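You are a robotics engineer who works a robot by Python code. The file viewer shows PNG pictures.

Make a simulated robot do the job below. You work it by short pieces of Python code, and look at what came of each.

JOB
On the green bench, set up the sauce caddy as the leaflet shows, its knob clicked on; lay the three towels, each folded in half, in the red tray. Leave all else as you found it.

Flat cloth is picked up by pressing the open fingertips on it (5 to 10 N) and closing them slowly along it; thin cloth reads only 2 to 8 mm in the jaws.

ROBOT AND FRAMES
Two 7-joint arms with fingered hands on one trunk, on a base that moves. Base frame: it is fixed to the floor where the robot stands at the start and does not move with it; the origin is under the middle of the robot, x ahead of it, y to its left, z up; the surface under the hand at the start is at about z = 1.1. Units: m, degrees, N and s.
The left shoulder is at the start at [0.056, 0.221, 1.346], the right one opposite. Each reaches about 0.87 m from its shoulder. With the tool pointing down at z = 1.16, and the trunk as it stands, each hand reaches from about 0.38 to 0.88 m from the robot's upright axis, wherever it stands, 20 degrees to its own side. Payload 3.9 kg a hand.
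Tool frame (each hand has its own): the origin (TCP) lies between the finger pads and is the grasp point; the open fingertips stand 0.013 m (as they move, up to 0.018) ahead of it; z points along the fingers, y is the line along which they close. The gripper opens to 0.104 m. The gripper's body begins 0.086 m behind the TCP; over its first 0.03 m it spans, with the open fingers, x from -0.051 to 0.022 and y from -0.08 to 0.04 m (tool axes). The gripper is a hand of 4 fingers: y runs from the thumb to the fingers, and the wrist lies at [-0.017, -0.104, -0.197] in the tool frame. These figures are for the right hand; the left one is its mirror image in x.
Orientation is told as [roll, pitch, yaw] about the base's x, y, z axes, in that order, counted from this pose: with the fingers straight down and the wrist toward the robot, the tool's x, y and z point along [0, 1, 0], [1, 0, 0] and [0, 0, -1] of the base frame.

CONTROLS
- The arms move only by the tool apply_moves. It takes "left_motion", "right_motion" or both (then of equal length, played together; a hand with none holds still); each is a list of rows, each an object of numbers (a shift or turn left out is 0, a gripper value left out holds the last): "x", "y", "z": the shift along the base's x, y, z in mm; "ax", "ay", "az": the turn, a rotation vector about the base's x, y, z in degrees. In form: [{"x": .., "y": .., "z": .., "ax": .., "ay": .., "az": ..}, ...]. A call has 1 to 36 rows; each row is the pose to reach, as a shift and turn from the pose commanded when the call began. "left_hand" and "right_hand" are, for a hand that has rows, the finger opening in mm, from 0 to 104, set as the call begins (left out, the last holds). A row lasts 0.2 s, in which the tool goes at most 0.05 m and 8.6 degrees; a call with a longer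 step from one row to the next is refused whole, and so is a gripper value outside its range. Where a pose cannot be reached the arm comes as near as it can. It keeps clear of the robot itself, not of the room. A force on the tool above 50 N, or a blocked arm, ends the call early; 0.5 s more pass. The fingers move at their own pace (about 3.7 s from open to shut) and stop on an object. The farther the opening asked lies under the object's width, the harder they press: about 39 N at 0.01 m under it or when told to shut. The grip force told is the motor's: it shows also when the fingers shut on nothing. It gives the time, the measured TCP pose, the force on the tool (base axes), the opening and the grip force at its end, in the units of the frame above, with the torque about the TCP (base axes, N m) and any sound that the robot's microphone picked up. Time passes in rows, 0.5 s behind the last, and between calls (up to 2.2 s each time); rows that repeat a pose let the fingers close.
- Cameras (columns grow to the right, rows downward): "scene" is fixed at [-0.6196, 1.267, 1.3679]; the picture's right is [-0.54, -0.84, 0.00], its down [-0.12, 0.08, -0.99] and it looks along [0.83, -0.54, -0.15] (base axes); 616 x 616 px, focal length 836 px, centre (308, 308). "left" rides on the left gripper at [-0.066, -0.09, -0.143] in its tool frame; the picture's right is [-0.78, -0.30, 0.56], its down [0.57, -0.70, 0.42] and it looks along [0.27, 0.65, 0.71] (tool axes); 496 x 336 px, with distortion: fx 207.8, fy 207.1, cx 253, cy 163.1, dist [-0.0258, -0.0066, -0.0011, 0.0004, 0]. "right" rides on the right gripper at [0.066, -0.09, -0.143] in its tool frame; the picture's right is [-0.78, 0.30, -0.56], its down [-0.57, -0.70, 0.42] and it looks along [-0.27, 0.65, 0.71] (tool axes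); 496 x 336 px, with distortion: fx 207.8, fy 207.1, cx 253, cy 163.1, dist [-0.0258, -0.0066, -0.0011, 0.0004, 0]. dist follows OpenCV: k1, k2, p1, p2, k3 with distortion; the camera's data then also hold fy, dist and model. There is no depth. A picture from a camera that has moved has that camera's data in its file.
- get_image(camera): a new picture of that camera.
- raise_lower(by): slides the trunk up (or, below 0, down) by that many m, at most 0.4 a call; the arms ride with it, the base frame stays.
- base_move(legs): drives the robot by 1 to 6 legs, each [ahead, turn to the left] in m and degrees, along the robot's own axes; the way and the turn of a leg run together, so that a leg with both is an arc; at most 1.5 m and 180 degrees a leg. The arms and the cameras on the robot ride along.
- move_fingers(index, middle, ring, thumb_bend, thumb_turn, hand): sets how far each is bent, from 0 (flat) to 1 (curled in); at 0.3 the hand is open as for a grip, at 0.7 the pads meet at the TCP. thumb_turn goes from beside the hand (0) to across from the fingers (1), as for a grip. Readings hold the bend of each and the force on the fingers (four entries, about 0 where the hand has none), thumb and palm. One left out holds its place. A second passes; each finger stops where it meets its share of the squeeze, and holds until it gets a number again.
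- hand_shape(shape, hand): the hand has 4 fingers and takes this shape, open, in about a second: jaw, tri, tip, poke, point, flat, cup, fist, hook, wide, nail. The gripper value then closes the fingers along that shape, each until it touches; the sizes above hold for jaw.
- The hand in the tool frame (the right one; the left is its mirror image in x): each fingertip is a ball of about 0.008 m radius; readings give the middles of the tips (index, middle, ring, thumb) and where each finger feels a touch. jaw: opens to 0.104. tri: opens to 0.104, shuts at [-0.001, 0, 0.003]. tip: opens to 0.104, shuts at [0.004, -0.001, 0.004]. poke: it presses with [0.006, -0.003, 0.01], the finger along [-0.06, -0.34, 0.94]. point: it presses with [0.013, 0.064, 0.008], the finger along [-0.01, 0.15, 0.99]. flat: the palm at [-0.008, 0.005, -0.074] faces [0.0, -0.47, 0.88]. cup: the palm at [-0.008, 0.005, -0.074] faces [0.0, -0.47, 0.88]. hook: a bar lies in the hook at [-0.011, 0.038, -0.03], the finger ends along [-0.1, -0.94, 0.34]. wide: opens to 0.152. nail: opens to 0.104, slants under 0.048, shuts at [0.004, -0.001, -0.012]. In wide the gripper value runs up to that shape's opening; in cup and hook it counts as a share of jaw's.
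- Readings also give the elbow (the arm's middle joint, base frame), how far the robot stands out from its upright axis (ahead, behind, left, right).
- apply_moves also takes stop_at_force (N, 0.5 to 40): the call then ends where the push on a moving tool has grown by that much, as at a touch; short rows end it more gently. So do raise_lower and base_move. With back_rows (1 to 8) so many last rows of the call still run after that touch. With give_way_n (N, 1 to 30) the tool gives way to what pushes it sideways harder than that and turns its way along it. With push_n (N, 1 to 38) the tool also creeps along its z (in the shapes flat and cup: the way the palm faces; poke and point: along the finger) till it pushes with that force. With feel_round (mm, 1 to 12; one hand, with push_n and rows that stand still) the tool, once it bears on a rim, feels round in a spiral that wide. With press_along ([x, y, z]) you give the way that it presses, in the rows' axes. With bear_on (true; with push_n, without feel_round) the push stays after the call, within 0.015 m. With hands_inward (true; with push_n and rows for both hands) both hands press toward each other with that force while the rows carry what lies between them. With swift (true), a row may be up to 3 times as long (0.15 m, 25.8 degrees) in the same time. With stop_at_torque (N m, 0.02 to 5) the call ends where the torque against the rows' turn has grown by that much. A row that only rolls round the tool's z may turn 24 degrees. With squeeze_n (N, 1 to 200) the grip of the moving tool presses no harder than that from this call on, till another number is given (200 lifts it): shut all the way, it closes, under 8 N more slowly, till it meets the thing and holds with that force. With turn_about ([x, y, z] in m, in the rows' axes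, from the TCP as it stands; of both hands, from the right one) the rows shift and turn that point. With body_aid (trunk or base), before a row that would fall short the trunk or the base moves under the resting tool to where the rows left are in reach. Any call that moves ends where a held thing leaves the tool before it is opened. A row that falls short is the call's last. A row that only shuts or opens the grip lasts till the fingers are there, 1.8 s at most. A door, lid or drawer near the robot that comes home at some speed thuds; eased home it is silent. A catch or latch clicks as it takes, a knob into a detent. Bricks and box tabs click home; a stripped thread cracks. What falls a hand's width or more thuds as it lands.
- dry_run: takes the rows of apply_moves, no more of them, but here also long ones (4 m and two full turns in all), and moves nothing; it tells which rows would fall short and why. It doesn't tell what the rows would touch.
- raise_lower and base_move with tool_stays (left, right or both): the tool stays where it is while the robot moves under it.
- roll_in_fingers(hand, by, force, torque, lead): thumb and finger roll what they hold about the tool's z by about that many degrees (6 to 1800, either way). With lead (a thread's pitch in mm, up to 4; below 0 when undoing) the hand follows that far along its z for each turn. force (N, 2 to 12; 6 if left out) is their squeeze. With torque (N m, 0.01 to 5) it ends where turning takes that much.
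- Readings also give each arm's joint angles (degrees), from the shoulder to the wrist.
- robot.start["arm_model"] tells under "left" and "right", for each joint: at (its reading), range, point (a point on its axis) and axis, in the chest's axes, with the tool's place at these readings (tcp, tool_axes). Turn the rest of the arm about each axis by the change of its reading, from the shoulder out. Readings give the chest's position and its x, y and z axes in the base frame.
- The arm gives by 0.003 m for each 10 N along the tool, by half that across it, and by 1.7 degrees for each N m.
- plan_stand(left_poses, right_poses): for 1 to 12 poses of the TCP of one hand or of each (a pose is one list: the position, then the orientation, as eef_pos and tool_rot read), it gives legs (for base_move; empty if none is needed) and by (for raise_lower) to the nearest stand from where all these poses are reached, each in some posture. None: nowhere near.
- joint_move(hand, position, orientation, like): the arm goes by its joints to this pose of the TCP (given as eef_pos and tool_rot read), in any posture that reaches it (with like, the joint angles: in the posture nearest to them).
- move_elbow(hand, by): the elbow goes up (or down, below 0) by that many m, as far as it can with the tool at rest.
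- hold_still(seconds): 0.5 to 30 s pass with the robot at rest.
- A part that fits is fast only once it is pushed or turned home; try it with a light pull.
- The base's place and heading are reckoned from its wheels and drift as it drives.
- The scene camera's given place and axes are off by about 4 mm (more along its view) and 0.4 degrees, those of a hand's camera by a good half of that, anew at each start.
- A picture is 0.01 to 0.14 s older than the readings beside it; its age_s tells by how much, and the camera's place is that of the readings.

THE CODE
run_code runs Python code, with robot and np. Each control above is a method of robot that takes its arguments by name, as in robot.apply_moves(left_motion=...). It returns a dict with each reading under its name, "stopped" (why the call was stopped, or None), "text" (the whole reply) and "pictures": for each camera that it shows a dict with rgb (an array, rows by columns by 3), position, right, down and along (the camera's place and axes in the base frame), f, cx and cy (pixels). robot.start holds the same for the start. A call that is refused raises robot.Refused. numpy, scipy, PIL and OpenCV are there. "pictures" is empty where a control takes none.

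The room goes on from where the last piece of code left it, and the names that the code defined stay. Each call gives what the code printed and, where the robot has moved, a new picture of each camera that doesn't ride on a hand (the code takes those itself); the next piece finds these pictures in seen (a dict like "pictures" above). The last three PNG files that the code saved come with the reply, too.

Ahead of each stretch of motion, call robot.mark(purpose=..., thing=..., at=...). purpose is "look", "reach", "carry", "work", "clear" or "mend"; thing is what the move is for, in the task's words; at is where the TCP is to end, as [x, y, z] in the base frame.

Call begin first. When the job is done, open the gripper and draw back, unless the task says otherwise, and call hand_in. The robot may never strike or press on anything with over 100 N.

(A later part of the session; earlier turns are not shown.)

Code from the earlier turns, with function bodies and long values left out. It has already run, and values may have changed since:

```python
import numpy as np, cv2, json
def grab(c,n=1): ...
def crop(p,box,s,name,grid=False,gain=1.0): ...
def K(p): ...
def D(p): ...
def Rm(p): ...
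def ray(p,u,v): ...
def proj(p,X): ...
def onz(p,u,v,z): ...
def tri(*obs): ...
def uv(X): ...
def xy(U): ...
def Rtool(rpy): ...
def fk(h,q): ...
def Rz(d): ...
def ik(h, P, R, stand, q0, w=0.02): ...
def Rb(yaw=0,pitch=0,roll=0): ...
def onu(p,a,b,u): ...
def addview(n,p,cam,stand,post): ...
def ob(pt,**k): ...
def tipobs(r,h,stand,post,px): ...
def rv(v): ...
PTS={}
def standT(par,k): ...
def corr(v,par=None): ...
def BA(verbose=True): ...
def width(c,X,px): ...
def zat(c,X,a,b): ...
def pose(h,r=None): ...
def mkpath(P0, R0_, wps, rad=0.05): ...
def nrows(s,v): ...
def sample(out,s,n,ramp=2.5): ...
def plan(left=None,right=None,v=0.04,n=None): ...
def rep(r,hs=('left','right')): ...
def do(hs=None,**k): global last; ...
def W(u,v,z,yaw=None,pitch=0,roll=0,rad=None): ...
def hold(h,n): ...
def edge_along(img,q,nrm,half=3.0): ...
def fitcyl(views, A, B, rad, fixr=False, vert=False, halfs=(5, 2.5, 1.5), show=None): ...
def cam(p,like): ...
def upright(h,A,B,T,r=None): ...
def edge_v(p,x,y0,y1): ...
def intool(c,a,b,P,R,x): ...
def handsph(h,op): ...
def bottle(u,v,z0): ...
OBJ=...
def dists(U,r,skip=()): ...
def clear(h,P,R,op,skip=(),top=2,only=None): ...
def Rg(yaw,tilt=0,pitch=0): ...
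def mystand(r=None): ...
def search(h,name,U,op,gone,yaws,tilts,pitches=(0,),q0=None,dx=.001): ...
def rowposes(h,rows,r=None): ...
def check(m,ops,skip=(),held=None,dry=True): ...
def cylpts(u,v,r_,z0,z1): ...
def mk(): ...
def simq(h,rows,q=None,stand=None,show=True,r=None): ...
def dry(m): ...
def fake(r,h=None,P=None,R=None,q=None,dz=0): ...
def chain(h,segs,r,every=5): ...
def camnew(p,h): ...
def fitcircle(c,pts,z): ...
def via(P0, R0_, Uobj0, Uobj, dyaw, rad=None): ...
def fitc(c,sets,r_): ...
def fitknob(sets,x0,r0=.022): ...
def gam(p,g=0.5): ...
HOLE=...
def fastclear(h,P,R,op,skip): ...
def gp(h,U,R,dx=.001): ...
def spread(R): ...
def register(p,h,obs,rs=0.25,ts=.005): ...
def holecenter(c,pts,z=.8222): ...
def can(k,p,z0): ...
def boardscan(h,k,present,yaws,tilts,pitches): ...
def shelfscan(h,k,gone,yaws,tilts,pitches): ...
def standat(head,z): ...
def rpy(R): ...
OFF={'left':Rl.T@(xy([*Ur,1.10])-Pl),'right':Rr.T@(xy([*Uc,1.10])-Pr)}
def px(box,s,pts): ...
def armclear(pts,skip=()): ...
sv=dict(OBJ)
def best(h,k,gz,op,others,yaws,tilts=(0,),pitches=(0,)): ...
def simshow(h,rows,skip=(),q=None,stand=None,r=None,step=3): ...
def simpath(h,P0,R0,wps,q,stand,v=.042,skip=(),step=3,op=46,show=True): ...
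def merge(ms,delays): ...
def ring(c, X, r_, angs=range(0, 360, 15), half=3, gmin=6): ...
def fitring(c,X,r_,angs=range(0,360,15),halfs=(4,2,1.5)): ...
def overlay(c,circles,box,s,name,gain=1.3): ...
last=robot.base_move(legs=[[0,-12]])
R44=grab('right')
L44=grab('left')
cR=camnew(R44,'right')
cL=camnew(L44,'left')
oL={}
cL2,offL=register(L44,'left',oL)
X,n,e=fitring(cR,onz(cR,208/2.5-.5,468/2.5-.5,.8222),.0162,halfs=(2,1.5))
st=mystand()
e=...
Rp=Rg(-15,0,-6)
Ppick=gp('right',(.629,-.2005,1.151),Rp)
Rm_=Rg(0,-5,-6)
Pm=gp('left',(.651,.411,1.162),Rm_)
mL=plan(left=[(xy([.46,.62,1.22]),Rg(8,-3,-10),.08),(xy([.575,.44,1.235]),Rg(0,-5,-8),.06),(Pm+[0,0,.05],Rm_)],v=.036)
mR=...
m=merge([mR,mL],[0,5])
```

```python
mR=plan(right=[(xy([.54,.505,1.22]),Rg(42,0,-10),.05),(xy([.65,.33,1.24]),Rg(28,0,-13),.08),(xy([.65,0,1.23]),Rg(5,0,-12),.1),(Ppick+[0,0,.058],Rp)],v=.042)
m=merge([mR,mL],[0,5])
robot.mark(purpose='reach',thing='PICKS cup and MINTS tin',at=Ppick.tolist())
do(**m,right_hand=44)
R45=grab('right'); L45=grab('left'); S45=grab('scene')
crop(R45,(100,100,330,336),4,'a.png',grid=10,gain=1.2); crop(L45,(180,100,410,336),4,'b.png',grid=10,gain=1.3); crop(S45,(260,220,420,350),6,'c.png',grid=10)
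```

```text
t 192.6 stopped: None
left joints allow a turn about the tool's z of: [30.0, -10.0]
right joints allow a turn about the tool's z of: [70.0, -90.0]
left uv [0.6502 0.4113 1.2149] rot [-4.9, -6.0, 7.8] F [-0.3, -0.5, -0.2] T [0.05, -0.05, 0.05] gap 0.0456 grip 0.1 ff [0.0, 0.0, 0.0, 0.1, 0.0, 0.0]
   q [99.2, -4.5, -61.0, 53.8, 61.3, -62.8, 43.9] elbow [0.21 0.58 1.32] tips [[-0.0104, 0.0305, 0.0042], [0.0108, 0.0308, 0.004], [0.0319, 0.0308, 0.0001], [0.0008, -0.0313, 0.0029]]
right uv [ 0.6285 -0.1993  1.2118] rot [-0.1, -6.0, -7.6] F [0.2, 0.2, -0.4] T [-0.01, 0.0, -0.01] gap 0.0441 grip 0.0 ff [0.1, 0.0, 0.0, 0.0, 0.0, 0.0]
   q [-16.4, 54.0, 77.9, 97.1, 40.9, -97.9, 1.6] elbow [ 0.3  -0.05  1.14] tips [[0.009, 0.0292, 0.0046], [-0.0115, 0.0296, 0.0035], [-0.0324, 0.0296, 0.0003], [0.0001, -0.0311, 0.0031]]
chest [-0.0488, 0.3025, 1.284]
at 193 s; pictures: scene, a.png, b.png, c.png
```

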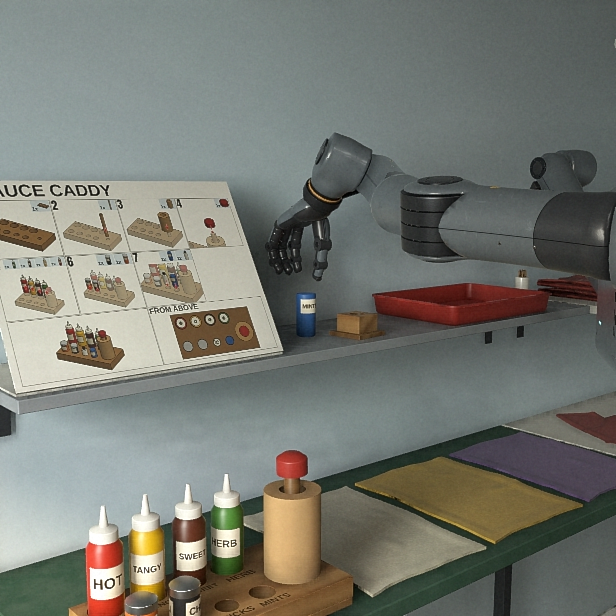

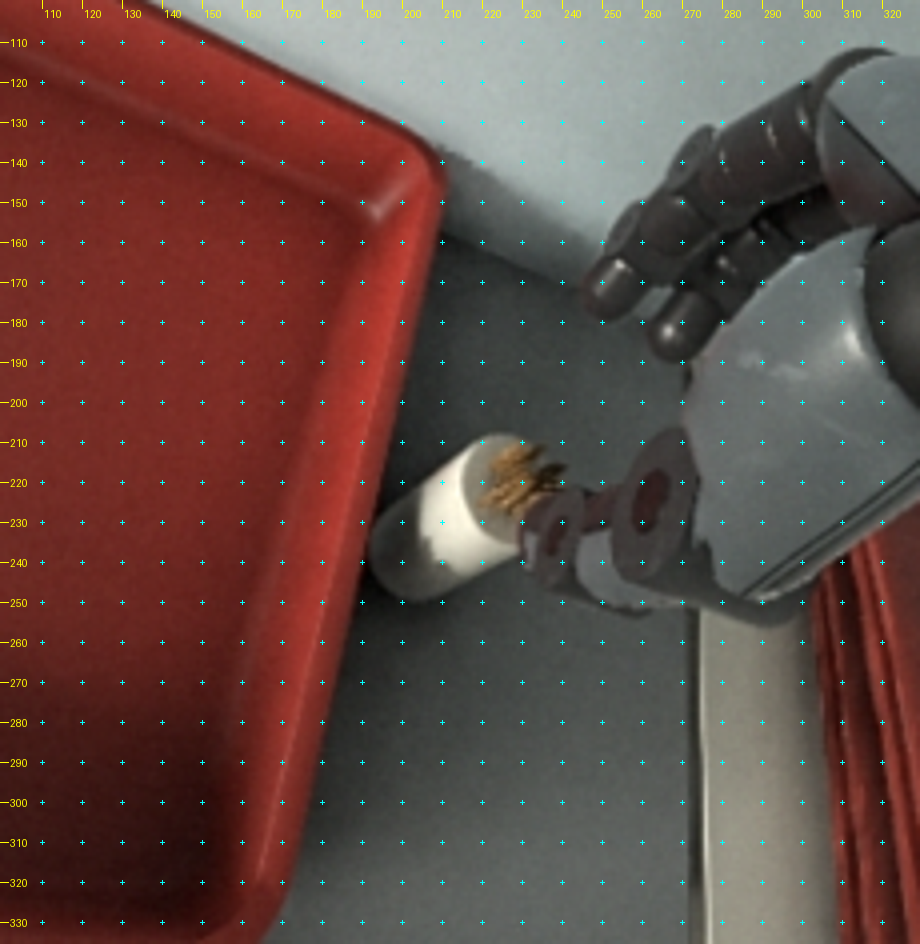

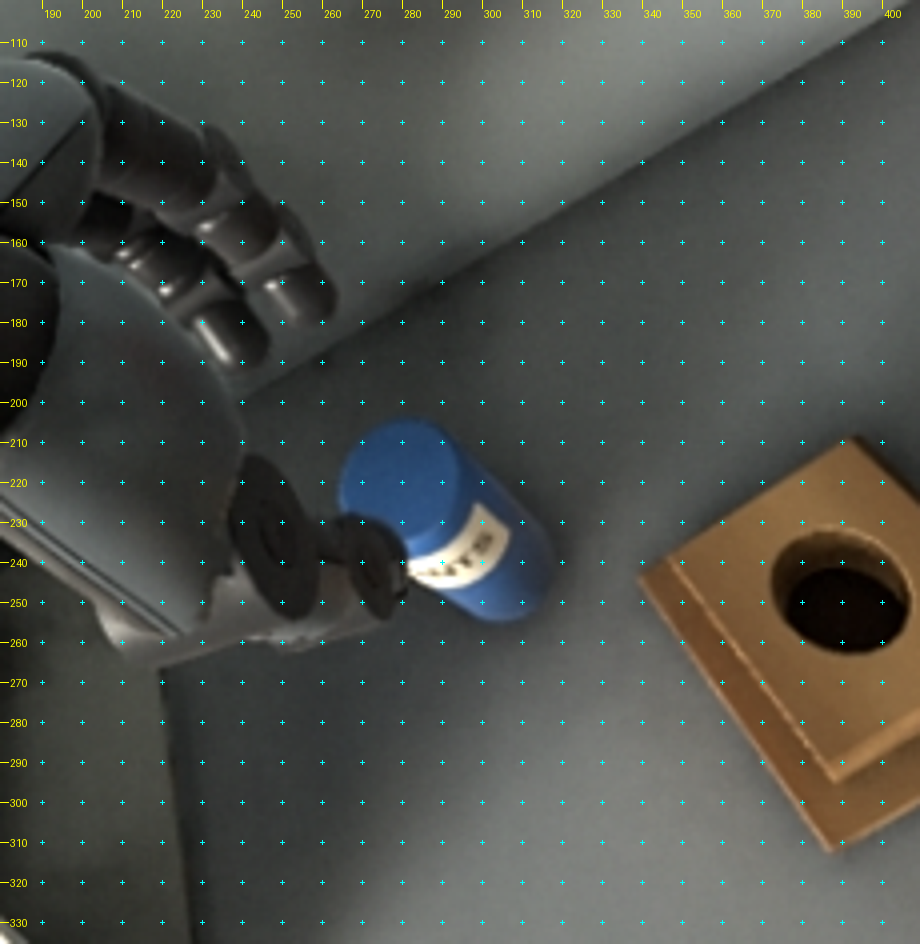

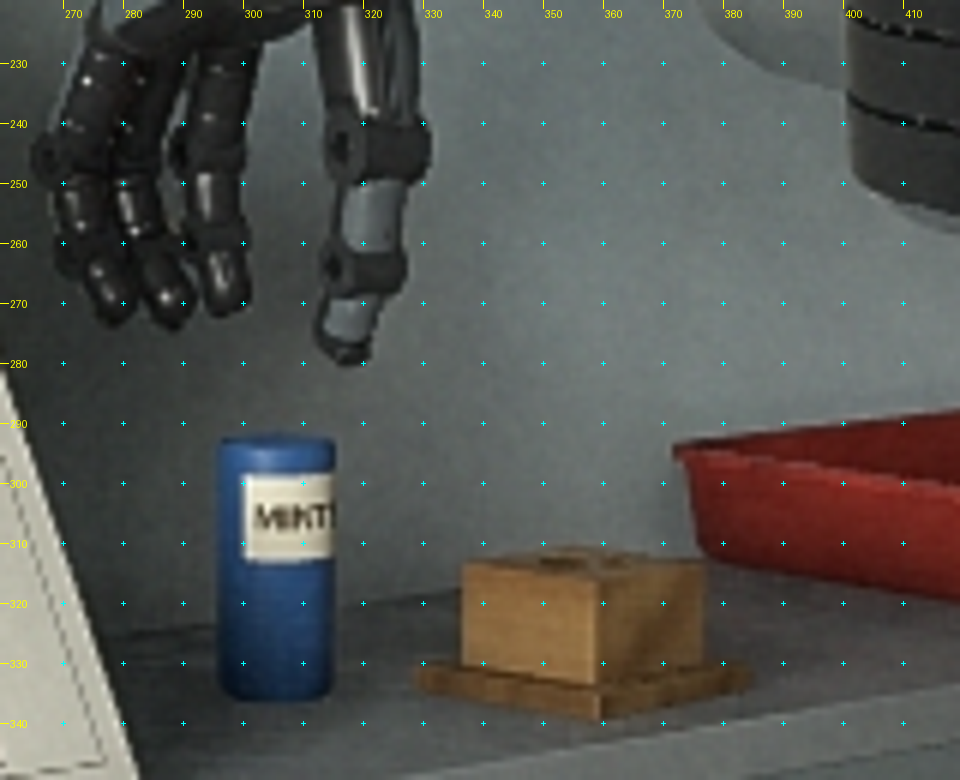

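```python
cR=camnew(R45,'right'); cL=camnew(L45,'left')
for nm,c,sets,r_ in (('picks top',cR,[(1.159,[(225,208),(218,211.5),(215,220),(218,229),(224,234)])],.0148),('picks foot',cR,[(1.10,[(196,226.5),(192,236),(196,246),(204,249.5)])],.0148),
   ('mints top',cL,[(1.174,[(282,204.3),(270,209),(264.3,220),(293.7,217),(290.5,208),(290,229),(283,234)])],.0165),('mints foot',cL,[(1.10,[(318,240),(315,249.5),(305,254.7)])],.0165)):
    X,res=fitc(c,sets,r_); print(nm,uv(np.r_[X,sets[0][0]]),res)
X,n,e=fitring(cL,xy([.65,.411,1.174]),.0165,angs=range(-130,90,10),halfs=(3,1.5)); print(uv(X),n,e)
overlay(cL,[(X,.0165,(0,255,0)),(X-[0,0,.074],.0165,(0,255,255))],(250,190,330,270),10,'b.png')
Xp,res=fitc(cR,[(1.159,[(225,208),(218,211.5),(215,220),(218,229),(224,234)]),(1.10,[(196,226.5),(192,236),(196,246),(204,249.5)])],.0148)
overlay(cR,[(np.r_[Xp,1.159],.0148,(0,255,0)),(np.r_[Xp,1.10],.0148,(0,255,255))],(180,190,260,270),10,'a.png'); print(uv(np.r_[Xp,1.1]))
for p_ in ((210,146),(190,240),(172,318)): print('tray right rim',uv(onz(cR,*p_,1.137)))
```

```text
picks top [ 0.628  -0.2022  1.159 ] [-0.  -0.1  0.1  0.  -0.1]
picks foot [ 0.6266 -0.2012  1.1   ] [ 0.7 -0.3 -0.1  0.6]
mints top [0.6529 0.4089 1.174 ] [-0.3 -0.4 -0.5 -0.4  0.  -0.1 -0.7]
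mints foot [0.6532 0.4087 1.1   ] [ 0. -0.  0.]
[0.6519 0.4092 1.174 ] 22 0.15
[ 0.6274 -0.2017  1.1   ]
tray right rim [ 0.7379 -0.1729  1.137 ]
tray right rim [ 0.6071 -0.1733  1.137 ]
tray right rim [ 0.5417 -0.1719  1.137 ]
at 193 s; pictures: b.png, a.png
```

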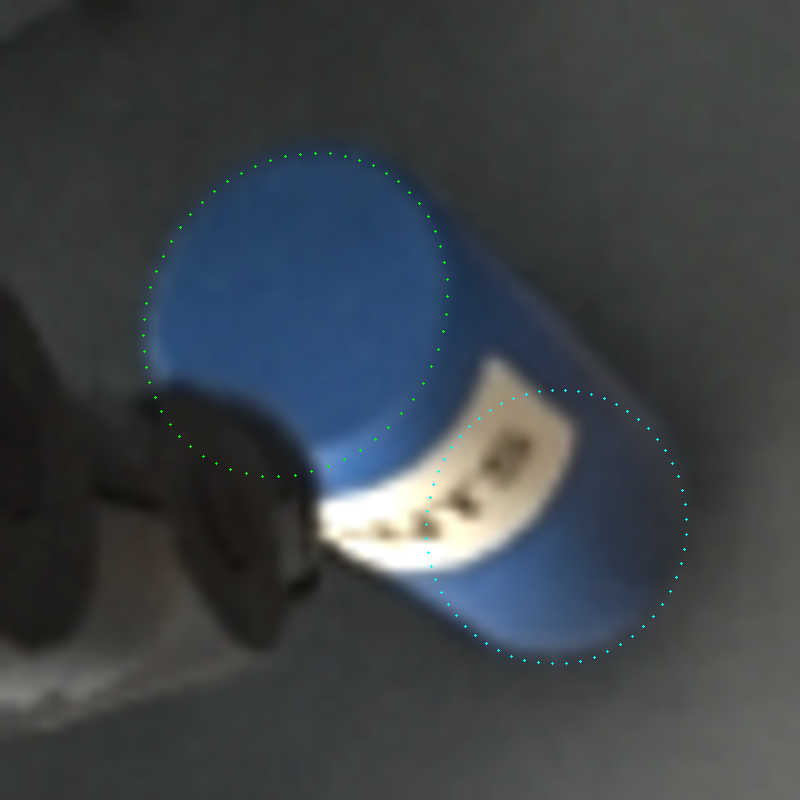

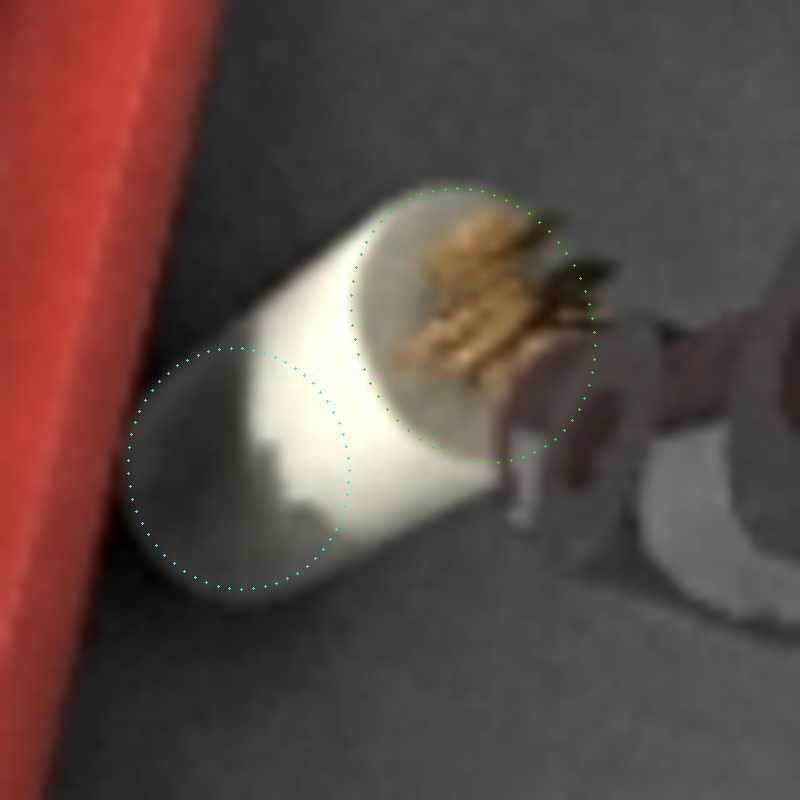

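```python
Up=(.6276,-.2018,1.150); Um=(.6528,.409,1.161)
Ppick=gp('right',Up,Rp); Pm=gp('left',Um,Rm_)
m=plan(right=[(Ppick+[0,0,.03],Rp,.01),(Ppick,Rp)],left=[(Pm+[0,0,.025],Rm_,.01),(Pm,Rm_)],v=.016)
robot.mark(purpose='reach',thing='PICKS cup and MINTS tin',at=Ppick.tolist())
do(**m)
do(**hold('right',1),**hold('left',1),right_hand=14,left_hand=17,squeeze_n=10)
R46=grab('right'); L46=grab('left')
crop(R46,(150,130,330,290),5,'a.png',gain=1.2); crop(L46,(180,130,360,290),5,'b.png',gain=1.3)
for h,U in (('right',Up),('left',Um)):
    P,R=pose(h); OFF[h]=R.T@(xy([U[0],U[1],1.10])-P); print(h,OFF[h])
```

```text
t 194.5 stopped: None
left joints allow a turn about the tool's z of: [30.0, -10.0]
right joints allow a turn about the tool's z of: [150.0, -90.0]
left uv [0.6533 0.4079 1.164 ] rot [-5.3, -5.8, 8.3] F [0.0, -0.4, -0.4] T [0.02, -0.04, 0.04] gap 0.0456 grip 0.0 ff [0.0, 0.0, 0.0, 0.0, 0.0, 0.1]
   q [103.2, -1.7, -77.8, 56.1, 71.8, -52.0, 51.3] elbow [0.21 0.59 1.33] tips [[-0.0104, 0.0305, 0.0042], [0.0108, 0.0308, 0.004], [0.0319, 0.0308, 0.0001], [0.0008, -0.0313, 0.0029]]
right uv [ 0.6278 -0.2009  1.1532] rot [-0.1, -6.0, -7.6] F [0.0, 0.2, 0.0] T [-0.03, -0.01, -0.02] gap 0.0441 grip 0.0 ff [0.0, 0.1, 0.0, 0.0, 0.0, 0.0]
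   q [-16.5, 46.4, 75.6, 99.3, 38.8, -92.5, -0.2] elbow [ 0.28 -0.04  1.11] tips [[0.009, 0.0292, 0.0046], [-0.0115, 0.0296, 0.0035], [-0.0324, 0.0296, 0.0003], [0.0001, -0.0311, 0.0031]]
chest [-0.0482, 0.3027, 1.2817]
t 195.8 stopped: None
left joints allow a turn about the tool's z of: [30.0, -10.0]
right joints allow a turn about the tool's z of: [150.0, -90.0]
left uv [0.6528 0.4083 1.1638] rot [-5.1, -5.9, 8.1] F [0.0, -0.1, -0.5] T [0.0, -0.03, 0.02] gap 0.0283 grip 9.9 ff [5.0, 2.7, 0.0, 0.0, 7.5, 0.0]
   q [103.1, -1.6, -77.8, 56.3, 71.7, -51.9, 51.2] elbow [0.21 0.59 1.33] tips [[-0.0089, 0.0213, 0.0042], [0.0105, 0.0214, 0.0036], [0.0306, 0.0172, -0.0002], [-0.0004, -0.0215, 0.0032]]
right uv [ 0.6276 -0.2008  1.1531] rot [-0.1, -6.0, -7.6] F [-0.1, 0.0, -0.2] T [-0.01, -0.03, -0.01] gap 0.0229 grip 7.1 ff [3.9, 1.4, 0.0, 0.0, 5.4, 0.1]
   q [-16.5, 46.4, 75.6, 99.3, 38.8, -92.5, -0.2] elbow [ 0.28 -0.04  1.11] tips [[0.0074, 0.0185, 0.0037], [-0.0111, 0.0193, 0.0044], [-0.0306, 0.013, -0.0005], [0.0002, -0.0206, 0.0028]]
chest [-0.0485, 0.3028, 1.2818]
right [-0.0009 -0.0053  0.0528]
left [ 0.0063 -0.0066  0.0631]
at 196 s; pictures: scene, a.png, b.png
```

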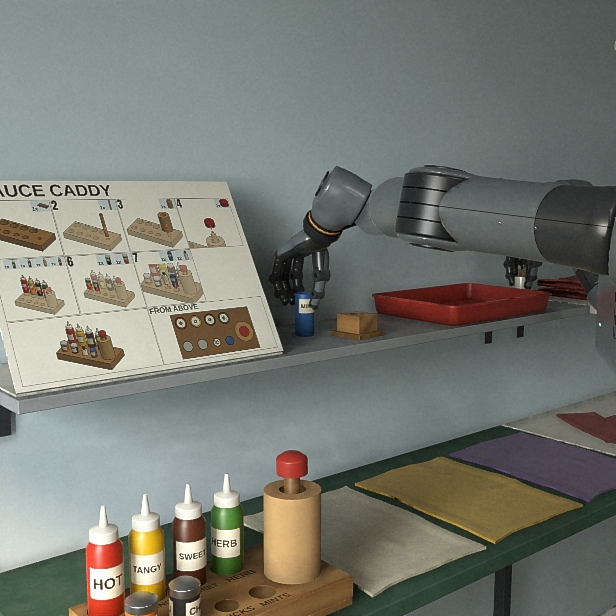

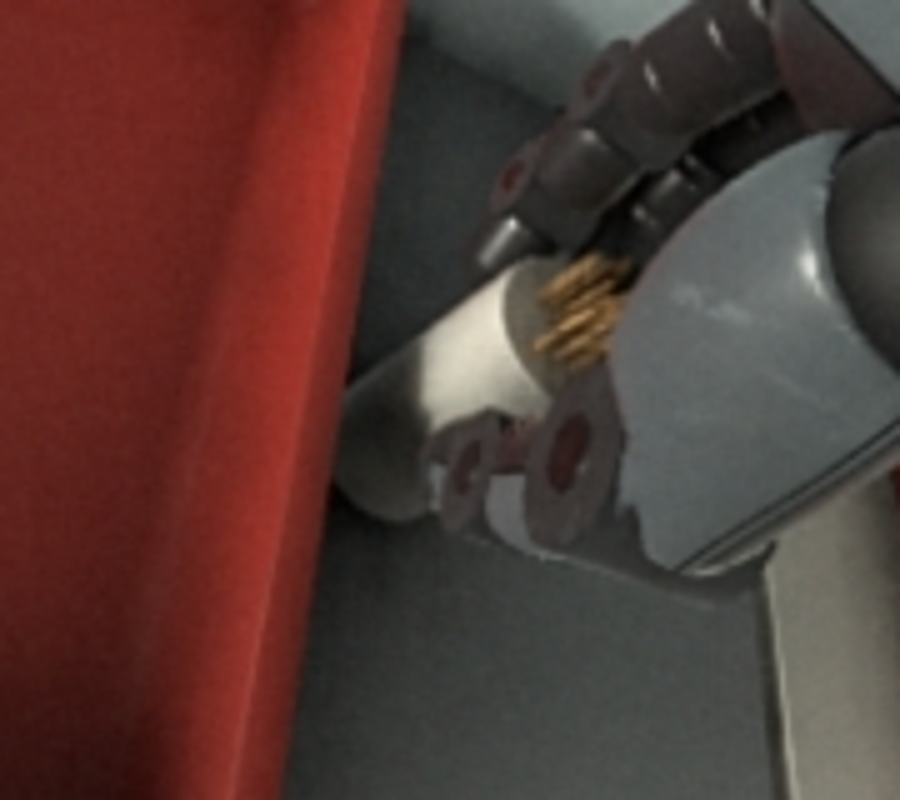

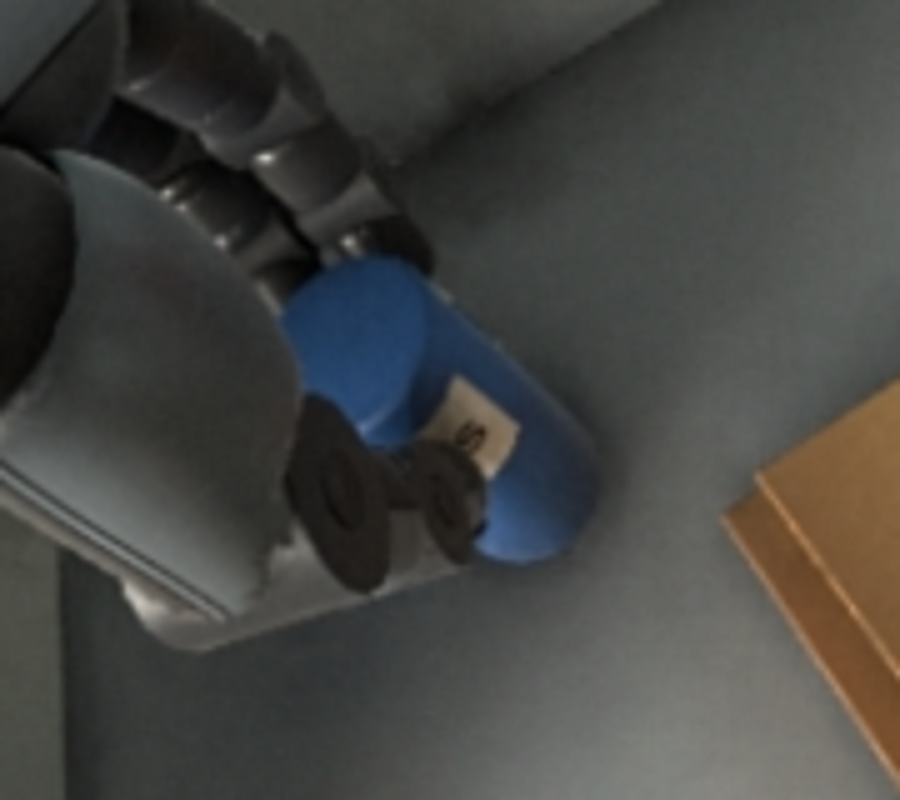

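```python
OBJ['mints']=can('mints',(.1,.1),.1); OBJ['picks']=can('picks',(.1,.1),.1)
PL,RL=pose('left'); PR,RR=pose('right')
for y in (15,22,30):
    Rh=Rz(y)@RL; foot=np.r_[(PTS['hMINTS']-offL)[:2],.793]; Ph=foot-Rh@OFF['left']; q,e,pts=ik('left',Ph,Rh,mystand(),[30,20,-30,90,20,-60,20])
    print(y,clear('left',Ph+offL,Rh,44,top=3),np.round(q),round(e,1))
Rh=Rz(25)@RL; foot=np.r_[(PTS['hMINTS']-offL)[:2],.838]; Ph=foot-Rh@OFF['left']
mL=plan(left=[(PL+[0,0,.035],RL,.02),(xy([.50,.47,1.21]),Rz(4)@RL,.07),(xy([.36,.68,1.12]),Rz(16)@RL,.07),(xy([.365,.722,.98]),Rz(23)@RL,.05),(Ph+[0,0,.02],Rh,.02),(Ph,Rh)],v=.038)
mR=plan(right=[(PR+[0,0,.07],RR,.03),(xy([.65,0,1.235]),Rg(5,0,-10),.1),(xy([.65,.33,1.24]),Rg(28,0,-11),.08),(xy([.52,.51,1.215]),Rg(40,0,-8))],v=.04)
m=merge([mR,mL],[2,0])
check(m,{'right':23,'left':28},held=('left',cylpts(Um[0],Um[1],.0165,1.10,1.174)))
check({'right_motion':m['right_motion']},{'right':23},held=('right',cylpts(Up[0],Up[1],.015,1.10,1.16)),dry=False)
simshow('right',m['right_motion']); simshow('left',m['left_motion'])
```

```text
15 [(18.8, 'herb', 'index'), (18.8, 'roll', 'index'), (21.7, 'board', 'thumb')] [ 13.  20. -36.  99.  14. -54.  22.] 0.0
22 [(20.2, 'herb', 'index'), (21.1, 'roll', 'index'), (21.7, 'board', 'thumb')] [ 11.  17. -36.  99.   6. -56.  29.] 0.0
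30 [(21.7, 'board', 'thumb'), (22.0, 'roll', 'palm'), (22.9, 'herb', 'index')] [ 10.  14. -36.  98.  -3. -58.  37.] 0.0
left 25 rows; clearance [(17, 22.8, 'roll', 'index'), (18, 20.2, 'roll', 'index'), (19, 20.2, 'roll', 'index'), (20, 20.2, 'roll', 'index'), (21, 20.2, 'roll', 'index'), (22, 20.2, 'roll', 'index'), (23, 20.2, 'roll', 'index'), (24, 20.2, 'roll', 'index')]
  held [(0, np.float64(7.7), 'shelf'), (17, np.float64(18.4), 'roll'), (18, np.float64(14.2), 'roll'), (19, np.float64(14.2), 'roll'), (20, np.float64(14.2), 'roll'), (21, np.float64(14.2), 'roll'), (22, np.float64(14.2), 'roll'), (23, np.float64(14.2), 'roll'), (24, np.float64(14.2), 'roll')]
right 25 rows; clearance [(0, 19.5, 'trayR', 'thumb'), (1, 19.5, 'trayR', 'thumb'), (2, 23.6, 'trayR', 'thumb')]
hand-hand min 0.229
every row is in reach
right 25 rows; clearance [(0, 19.5, 'trayR', 'thumb'), (1, 19.5, 'trayR', 'thumb'), (2, 23.6, 'trayR', 'thumb')]
  held [(0, np.float64(0.0), 'shelf'), (1, np.float64(0.0), 'shelf'), (2, np.float64(7.9), 'shelf'), (3, np.float64(16.8), 'trayR')]
hand-hand min -0.063
    (0, [-16, 46, 75, 99, 39, -92, 0], np.float64(0.0), [0.28, -0.04, 1.11], (103, 'trayF'), [0.628, -0.201, 1.153])
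    (3, [-19, 51, 77, 99, 42, -94, 2], np.float64(0.0), [0.28, -0.05, 1.13], (120, 'trayF'), [0.628, -0.201, 1.185])
    (6, [-11, 52, 73, 109, 44, -103, 4], np.float64(0.0), [0.31, -0.04, 1.13], (114, 'trayF'), [0.638, -0.112, 1.228])
    (9, [-2, 48, 62, 120, 44, -107, 8], np.float64(0.0), [0.34, -0.0, 1.11], (92, 'trayF'), [0.648, 0.006, 1.234])
    (12, [4, 47, 48, 128, 44, -108, 15], np.float64(0.0), [0.36, 0.03, 1.1], (75, 'trayF'), [0.65, 0.124, 1.237])
    (15, [11, 50, 31, 130, 44, -105, 25], np.float64(0.0), [0.39, 0.04, 1.12], (59, 'trayF'), [0.65, 0.242, 1.239])
    (18, [20, 53, 13, 131, 43, -102, 35], np.float64(0.0), [0.42, 0.07, 1.14], (42, 'trayF'), [0.626, 0.356, 1.235])
    (21, [31, 50, -6, 134, 40, -104, 45], np.float64(0.0), [0.44, 0.12, 1.15], (25, 'trayF'), [0.561, 0.453, 1.223])
    (24, [39, 48, -18, 133, 40, -104, 52], np.float64(0.0), [0.45, 0.15, 1.16], (15, 'trayF'), [0.52, 0.51, 1.215])
    (24, [39, 48, -18, 133, 40, -104, 52], np.float64(0.0), [0.45, 0.15, 1.16], (15, 'trayF'), [0.52, 0.51, 1.215])
   worst arm ((15, 'trayF'), 23) max err 0.0
    (0, [103, -1, -77, 56, 72, -53, 51], np.float64(0.0), [0.21, 0.59, 1.34], (120, 'leaflet18'), [0.653, 0.408, 1.171])
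    (3, [102, 18, -76, 86, 67, -59, 64], np.float64(0.0), [0.17, 0.67, 1.36], (181, 'leaflet17'), [0.58, 0.438, 1.204])
    (6, [97, 39, -77, 114, 62, -62, 75], np.float64(0.0), [0.1, 0.76, 1.37], (251, 'leaflet12'), [0.484, 0.498, 1.197])
    (9, [83, 56, -73, 128, 55, -64, 73], np.float64(0.0), [0.01, 0.81, 1.32], (288, 'leaflet7'), [0.422, 0.587, 1.16])
    (12, [65, 69, -67, 134, 47, -60, 69], np.float64(0.0), [-0.08, 0.82, 1.28], (286, 'post'), [0.369, 0.673, 1.107])
    (15, [52, 66, -73, 125, 29, -53, 74], np.float64(0.0), [-0.09, 0.82, 1.23], (206, 'post'), [0.366, 0.714, 1.002])
    (18, [47, 52, -77, 109, 16, -51, 80], np.float64(0.0), [-0.05, 0.79, 1.17], (117, 'post'), [0.397, 0.706, 0.909])
    (21, [47, 51, -78, 108, 15, -50, 80], np.float64(0.0), [-0.05, 0.79, 1.16], (113, 'post'), [0.397, 0.706, 0.902])
    (24, [47, 51, -78, 108, 15, -50, 80], np.float64(0.0), [-0.05, 0.79, 1.16], (113, 'post'), [0.397, 0.706, 0.902])
    (24, [47, 51, -78, 108, 15, -50, 80], np.float64(0.0), [-0.05, 0.79, 1.16], (113, 'post'), [0.397, 0.706, 0.902])
   worst arm ((113, 'post'), 19) max err 0.0
at 196 s; pictures: scene
```

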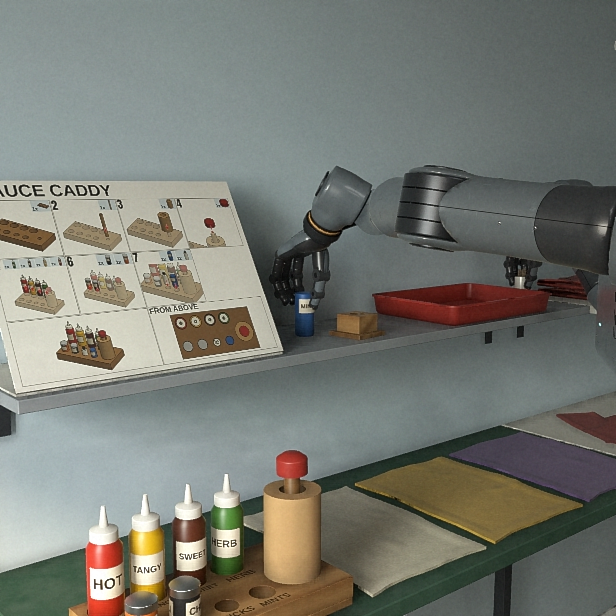

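```python
mR=plan(right=[(PR+[0,0,.062],RR,.025),(xy([.65,0,1.218]),Rg(3,0,-12),.1),(xy([.645,.33,1.218]),Rg(25,0,-14),.08),(xy([.505,.52,1.18]),Rg(33,0,-11))],v=.04)
m=merge([mR,mL],[2,0])
check(m,{'right':23,'left':28},held=('right',cylpts(Up[0],Up[1],.015,1.10,1.16)))
simshow('right',m['right_motion'])
```

```text
left 25 rows; clearance [(17, 22.8, 'roll', 'index'), (18, 20.2, 'roll', 'index'), (19, 20.2, 'roll', 'index'), (20, 20.2, 'roll', 'index'), (21, 20.2, 'roll', 'index'), (22, 20.2, 'roll', 'index'), (23, 20.2, 'roll', 'index'), (24, 20.2, 'roll', 'index')]
right 25 rows; clearance [(0, 19.5, 'trayR', 'thumb'), (1, 19.5, 'trayR', 'thumb'), (2, 23.7, 'trayR', 'thumb')]
  held [(0, np.float64(0.0), 'shelf'), (1, np.float64(0.0), 'shelf'), (2, np.float64(7.9), 'shelf'), (3, np.float64(16.8), 'trayR'), (4, np.float64(24.8), 'trayR'), (17, np.float64(24.7), 'holder'), (18, np.float64(20.4), 'holder'), (19, np.float64(22.5), 'holder')]
hand-hand min 0.188
every row is in reach
    (0, [-16, 46, 75, 99, 39, -92, 0], np.float64(0.0), [0.28, -0.04, 1.11], (103, 'trayF'), [0.628, -0.201, 1.153])
    (3, [-17, 51, 77, 98, 40, -95, 1], np.float64(0.0), [0.29, -0.05, 1.13], (116, 'trayF'), [0.628, -0.201, 1.185])
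    (6, [-9, 49, 72, 111, 41, -102, 4], np.float64(0.0), [0.31, -0.02, 1.11], (107, 'trayF'), [0.638, -0.103, 1.217])
    (9, [0, 43, 61, 124, 38, -106, 7], np.float64(0.0), [0.33, 0.02, 1.09], (86, 'trayF'), [0.648, 0.016, 1.218])
    (12, [7, 39, 46, 131, 34, -108, 12], np.float64(0.0), [0.35, 0.06, 1.07], (69, 'trayF'), [0.648, 0.135, 1.218])
    (15, [13, 39, 28, 133, 31, -105, 21], np.float64(0.0), [0.37, 0.09, 1.08], (57, 'trayF'), [0.646, 0.254, 1.218])
    (18, [20, 40, 9, 134, 26, -105, 31], np.float64(0.0), [0.4, 0.12, 1.09], (51, 'trayF'), [0.615, 0.367, 1.21])
    (21, [27, 37, -11, 136, 19, -108, 43], np.float64(0.0), [0.41, 0.16, 1.09], (58, 'trayF'), [0.547, 0.463, 1.191])
    (24, [34, 35, -24, 134, 17, -109, 51], np.float64(0.0), [0.42, 0.19, 1.1], (54, 'trayF'), [0.505, 0.52, 1.18])
    (24, [34, 35, -24, 134, 17, -109, 51], np.float64(0.0), [0.42, 0.19, 1.1], (54, 'trayF'), [0.505, 0.52, 1.18])
   worst arm ((50, 'trayF'), 17) max err 0.0
at 196 s; pictures: scene
```

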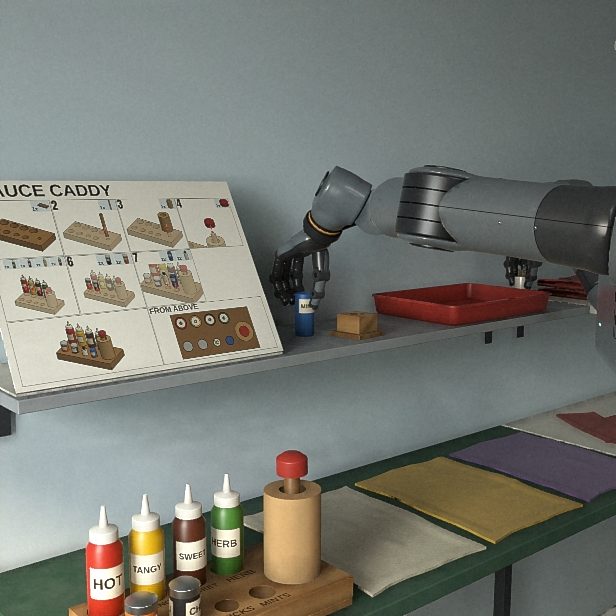

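```python
robot.mark(purpose='carry',thing='MINTS tin and PICKS cup',at=Ph.tolist())
do(**m)
R47=grab('right'); L47=grab('left'); S47=grab('scene')
crop(R47,(0,100,330,336),4,'a.png',grid=10,gain=1.2); crop(L47,(180,100,410,336),4,'b.png',grid=10,gain=1.3); crop(S47,(190,500,320,616),8,'c.png',grid=10,gain=1.2)
```

```text
t 201.3 stopped: None
left joints allow a turn about the tool's z of: [360.0, -120.0]
right joints allow a turn about the tool's z of: [80.0, -250.0]
left uv [0.3972 0.7045 0.9023] rot [-5.3, -5.9, 33.0] F [0.4, -0.2, -0.7] T [0.01, 0.03, 0.03] gap 0.0275 grip 9.8 ff [5.3, 2.6, 0.0, 0.0, 7.8, 0.0]
   q [53.9, 53.0, -86.5, 108.2, 14.3, -47.4, 87.7] elbow [-0.04  0.8   1.2 ] tips [[-0.0086, 0.022, 0.0033], [0.0106, 0.0224, 0.0042], [0.0306, 0.0172, -0.0002], [-0.0003, -0.0219, 0.0024]]
right uv [0.5056 0.5201 1.1805] rot [0.2, -11.0, 40.5] F [0.3, 0.2, -0.8] T [-0.01, 0.03, 0.01] gap 0.0227 grip 10.2 ff [5.5, 2.9, 0.0, 0.1, 8.6, 0.1]
   q [35.6, 45.8, -26.7, 135.9, 25.4, -104.7, 59.6] elbow [0.44 0.16 1.14] tips [[0.0074, 0.0185, 0.0037], [-0.0109, 0.0198, 0.003], [-0.0298, 0.0114, -0.0001], [0.0012, -0.0214, 0.0033]]
chest [-0.0486, 0.3029, 1.2839]
at 201 s; pictures: scene, a.png, b.png, c.png
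```

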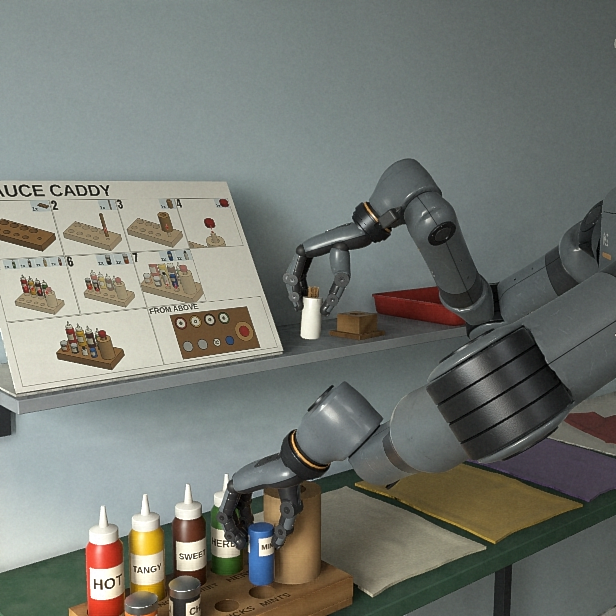

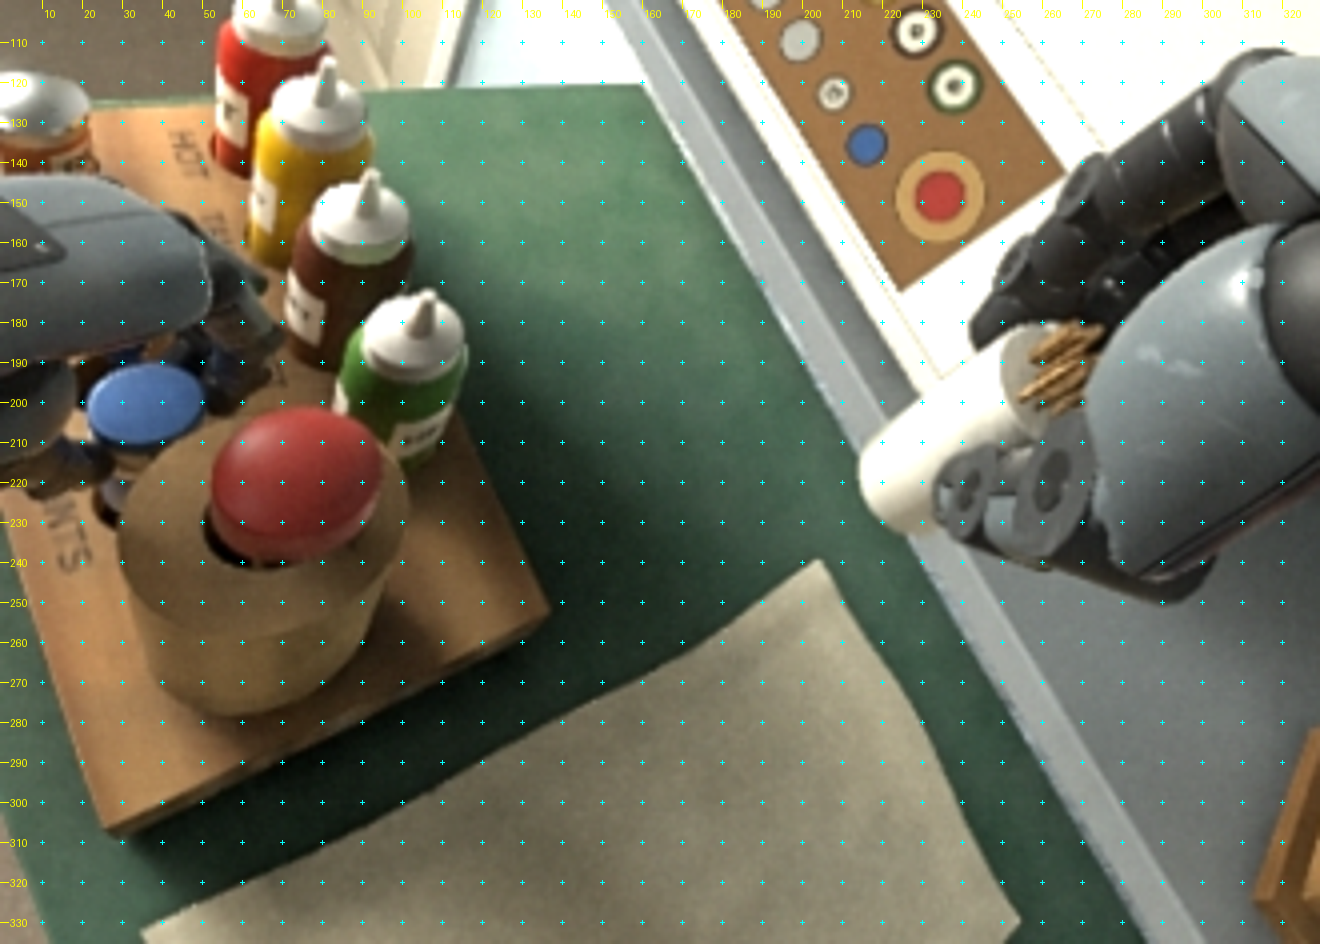

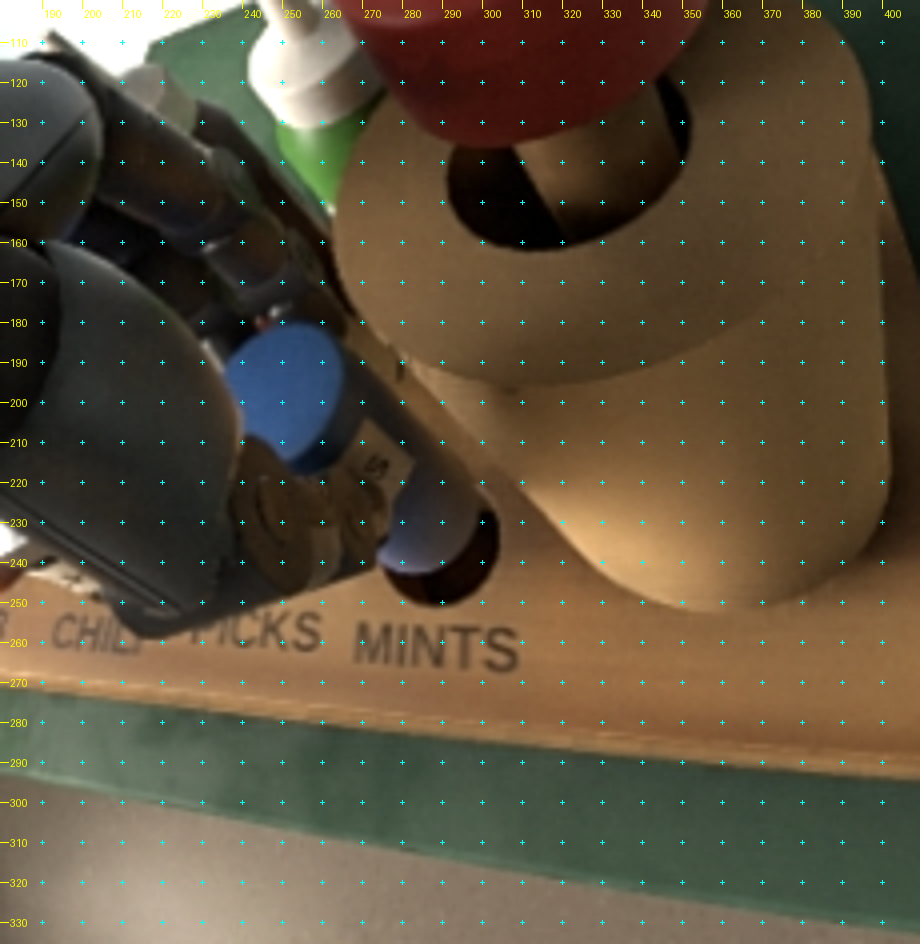

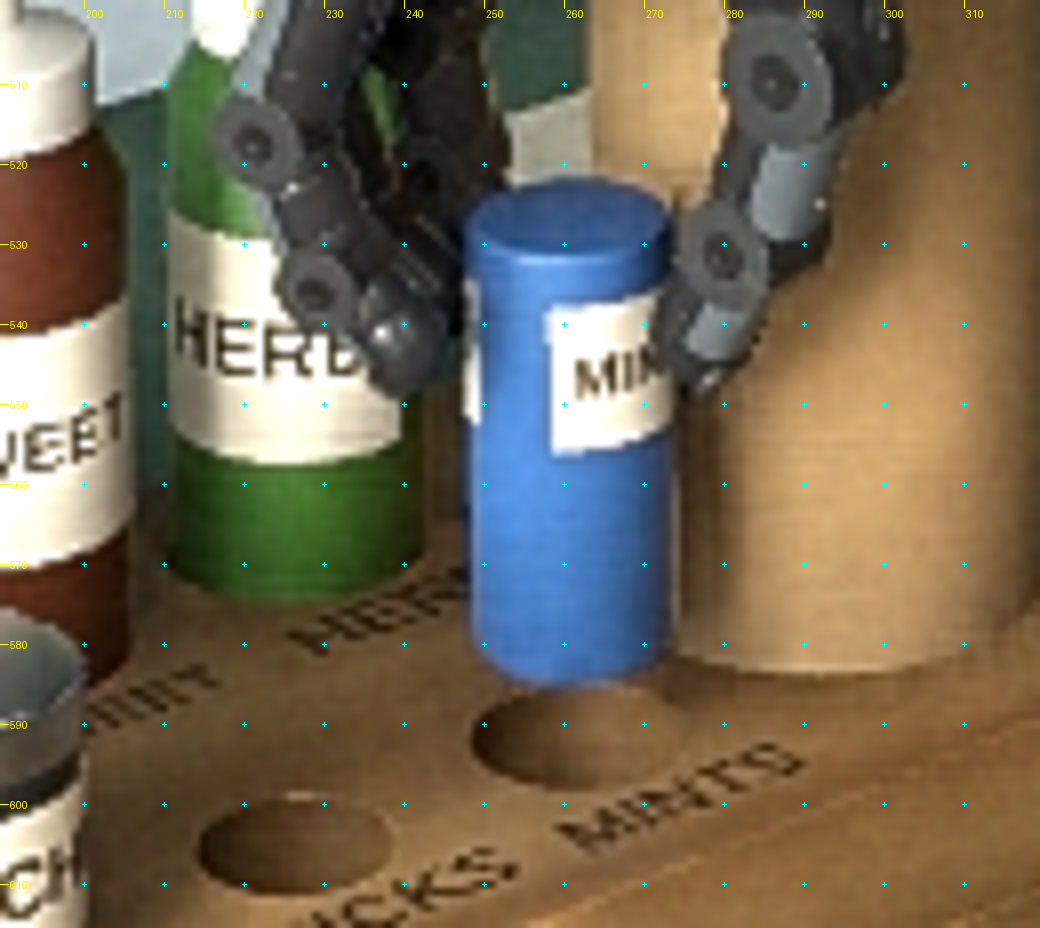

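```python
cL=camnew(L47,'left'); cS=cam(S47,'S')
Xr,res=fitc(cL,[(.8222,[(302,226),(304.3,234),(301,244),(290,251),(280,248),(275.5,242)])],.018); print(uv(np.r_[Xr,.8222]),res)
X,n,e=fitring(cL,np.r_[Xr,.8222],.018,angs=range(-200,-50,10),halfs=(2,1.5)); print(uv(X),n,e)
cL2,offL2=register(L47,'left',{'hMINTS':tuple(proj(cL,X))},rs=.1)
P,R=pose('left'); B0=P+R@OFF['left']+offL2; print('pred',uv(B0))
A,B,rad=fitcyl([(cL2,(B0[2]+.004,B0[2]+.055),(1,)),(cS,(B0[2]+.003,B0[2]+.035),(1,-1)),(cS,(B0[2]+.06,B0[2]+.07),(1,-1))],B0+[0,0,.074],B0,.0165,fixr=True,halfs=(2.5,1.5,1.5))
X,n,e=fitring(cL2,B0,.0163,angs=range(-200,-50,8),halfs=(2,1.5)); print('foot by left cam',uv(X),n,e)
X2,n,e=fitring(cL2,B0+[0,0,.074],.016,angs=range(-100,80,8),halfs=(2,1.5)); print('top by left cam',uv(X2),n,e)
overlay(cL2,[(B,.0165,(0,255,0)),(A,.0165,(0,255,255)),(PTS['hMINTS'],.018,(255,0,255))],(220,165,330,260),8,'b.png',gain=1.8)
overlay(cS,[(B,.0165,(0,255,0)),(A,.0165,(0,255,255)),(PTS['hMINTS'],.018,(255,0,255)),(PTS['hPICKS'],.016,(255,0,255))],(205,510,300,616),8,'c.png')
```

```text
[0.3983 0.7091 0.8222] [-0.3  0.  -0.   0.1 -0.2 -0.1]
[0.398  0.7088 0.8222] 15 0.06
true minus told (uv, mm) [-4.3 -0.9 -0.3] rot [-0.    0.01  0.  ] res [0. 0.]
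pred [0.3927 0.704  0.8382]
n [24, 48, 48] medres px 0.28 top [0.3968 0.7051 0.9122] bottom [0.3971 0.7063 0.8382] dia 0.033 tilt uv deg [-0.18 -0.99]
foot by left cam [0.389  0.7011 0.8382] 19 0.09
top by left cam [0.3956 0.7058 0.9122] 23 0.06
at 201 s; pictures: b.png, c.png
```

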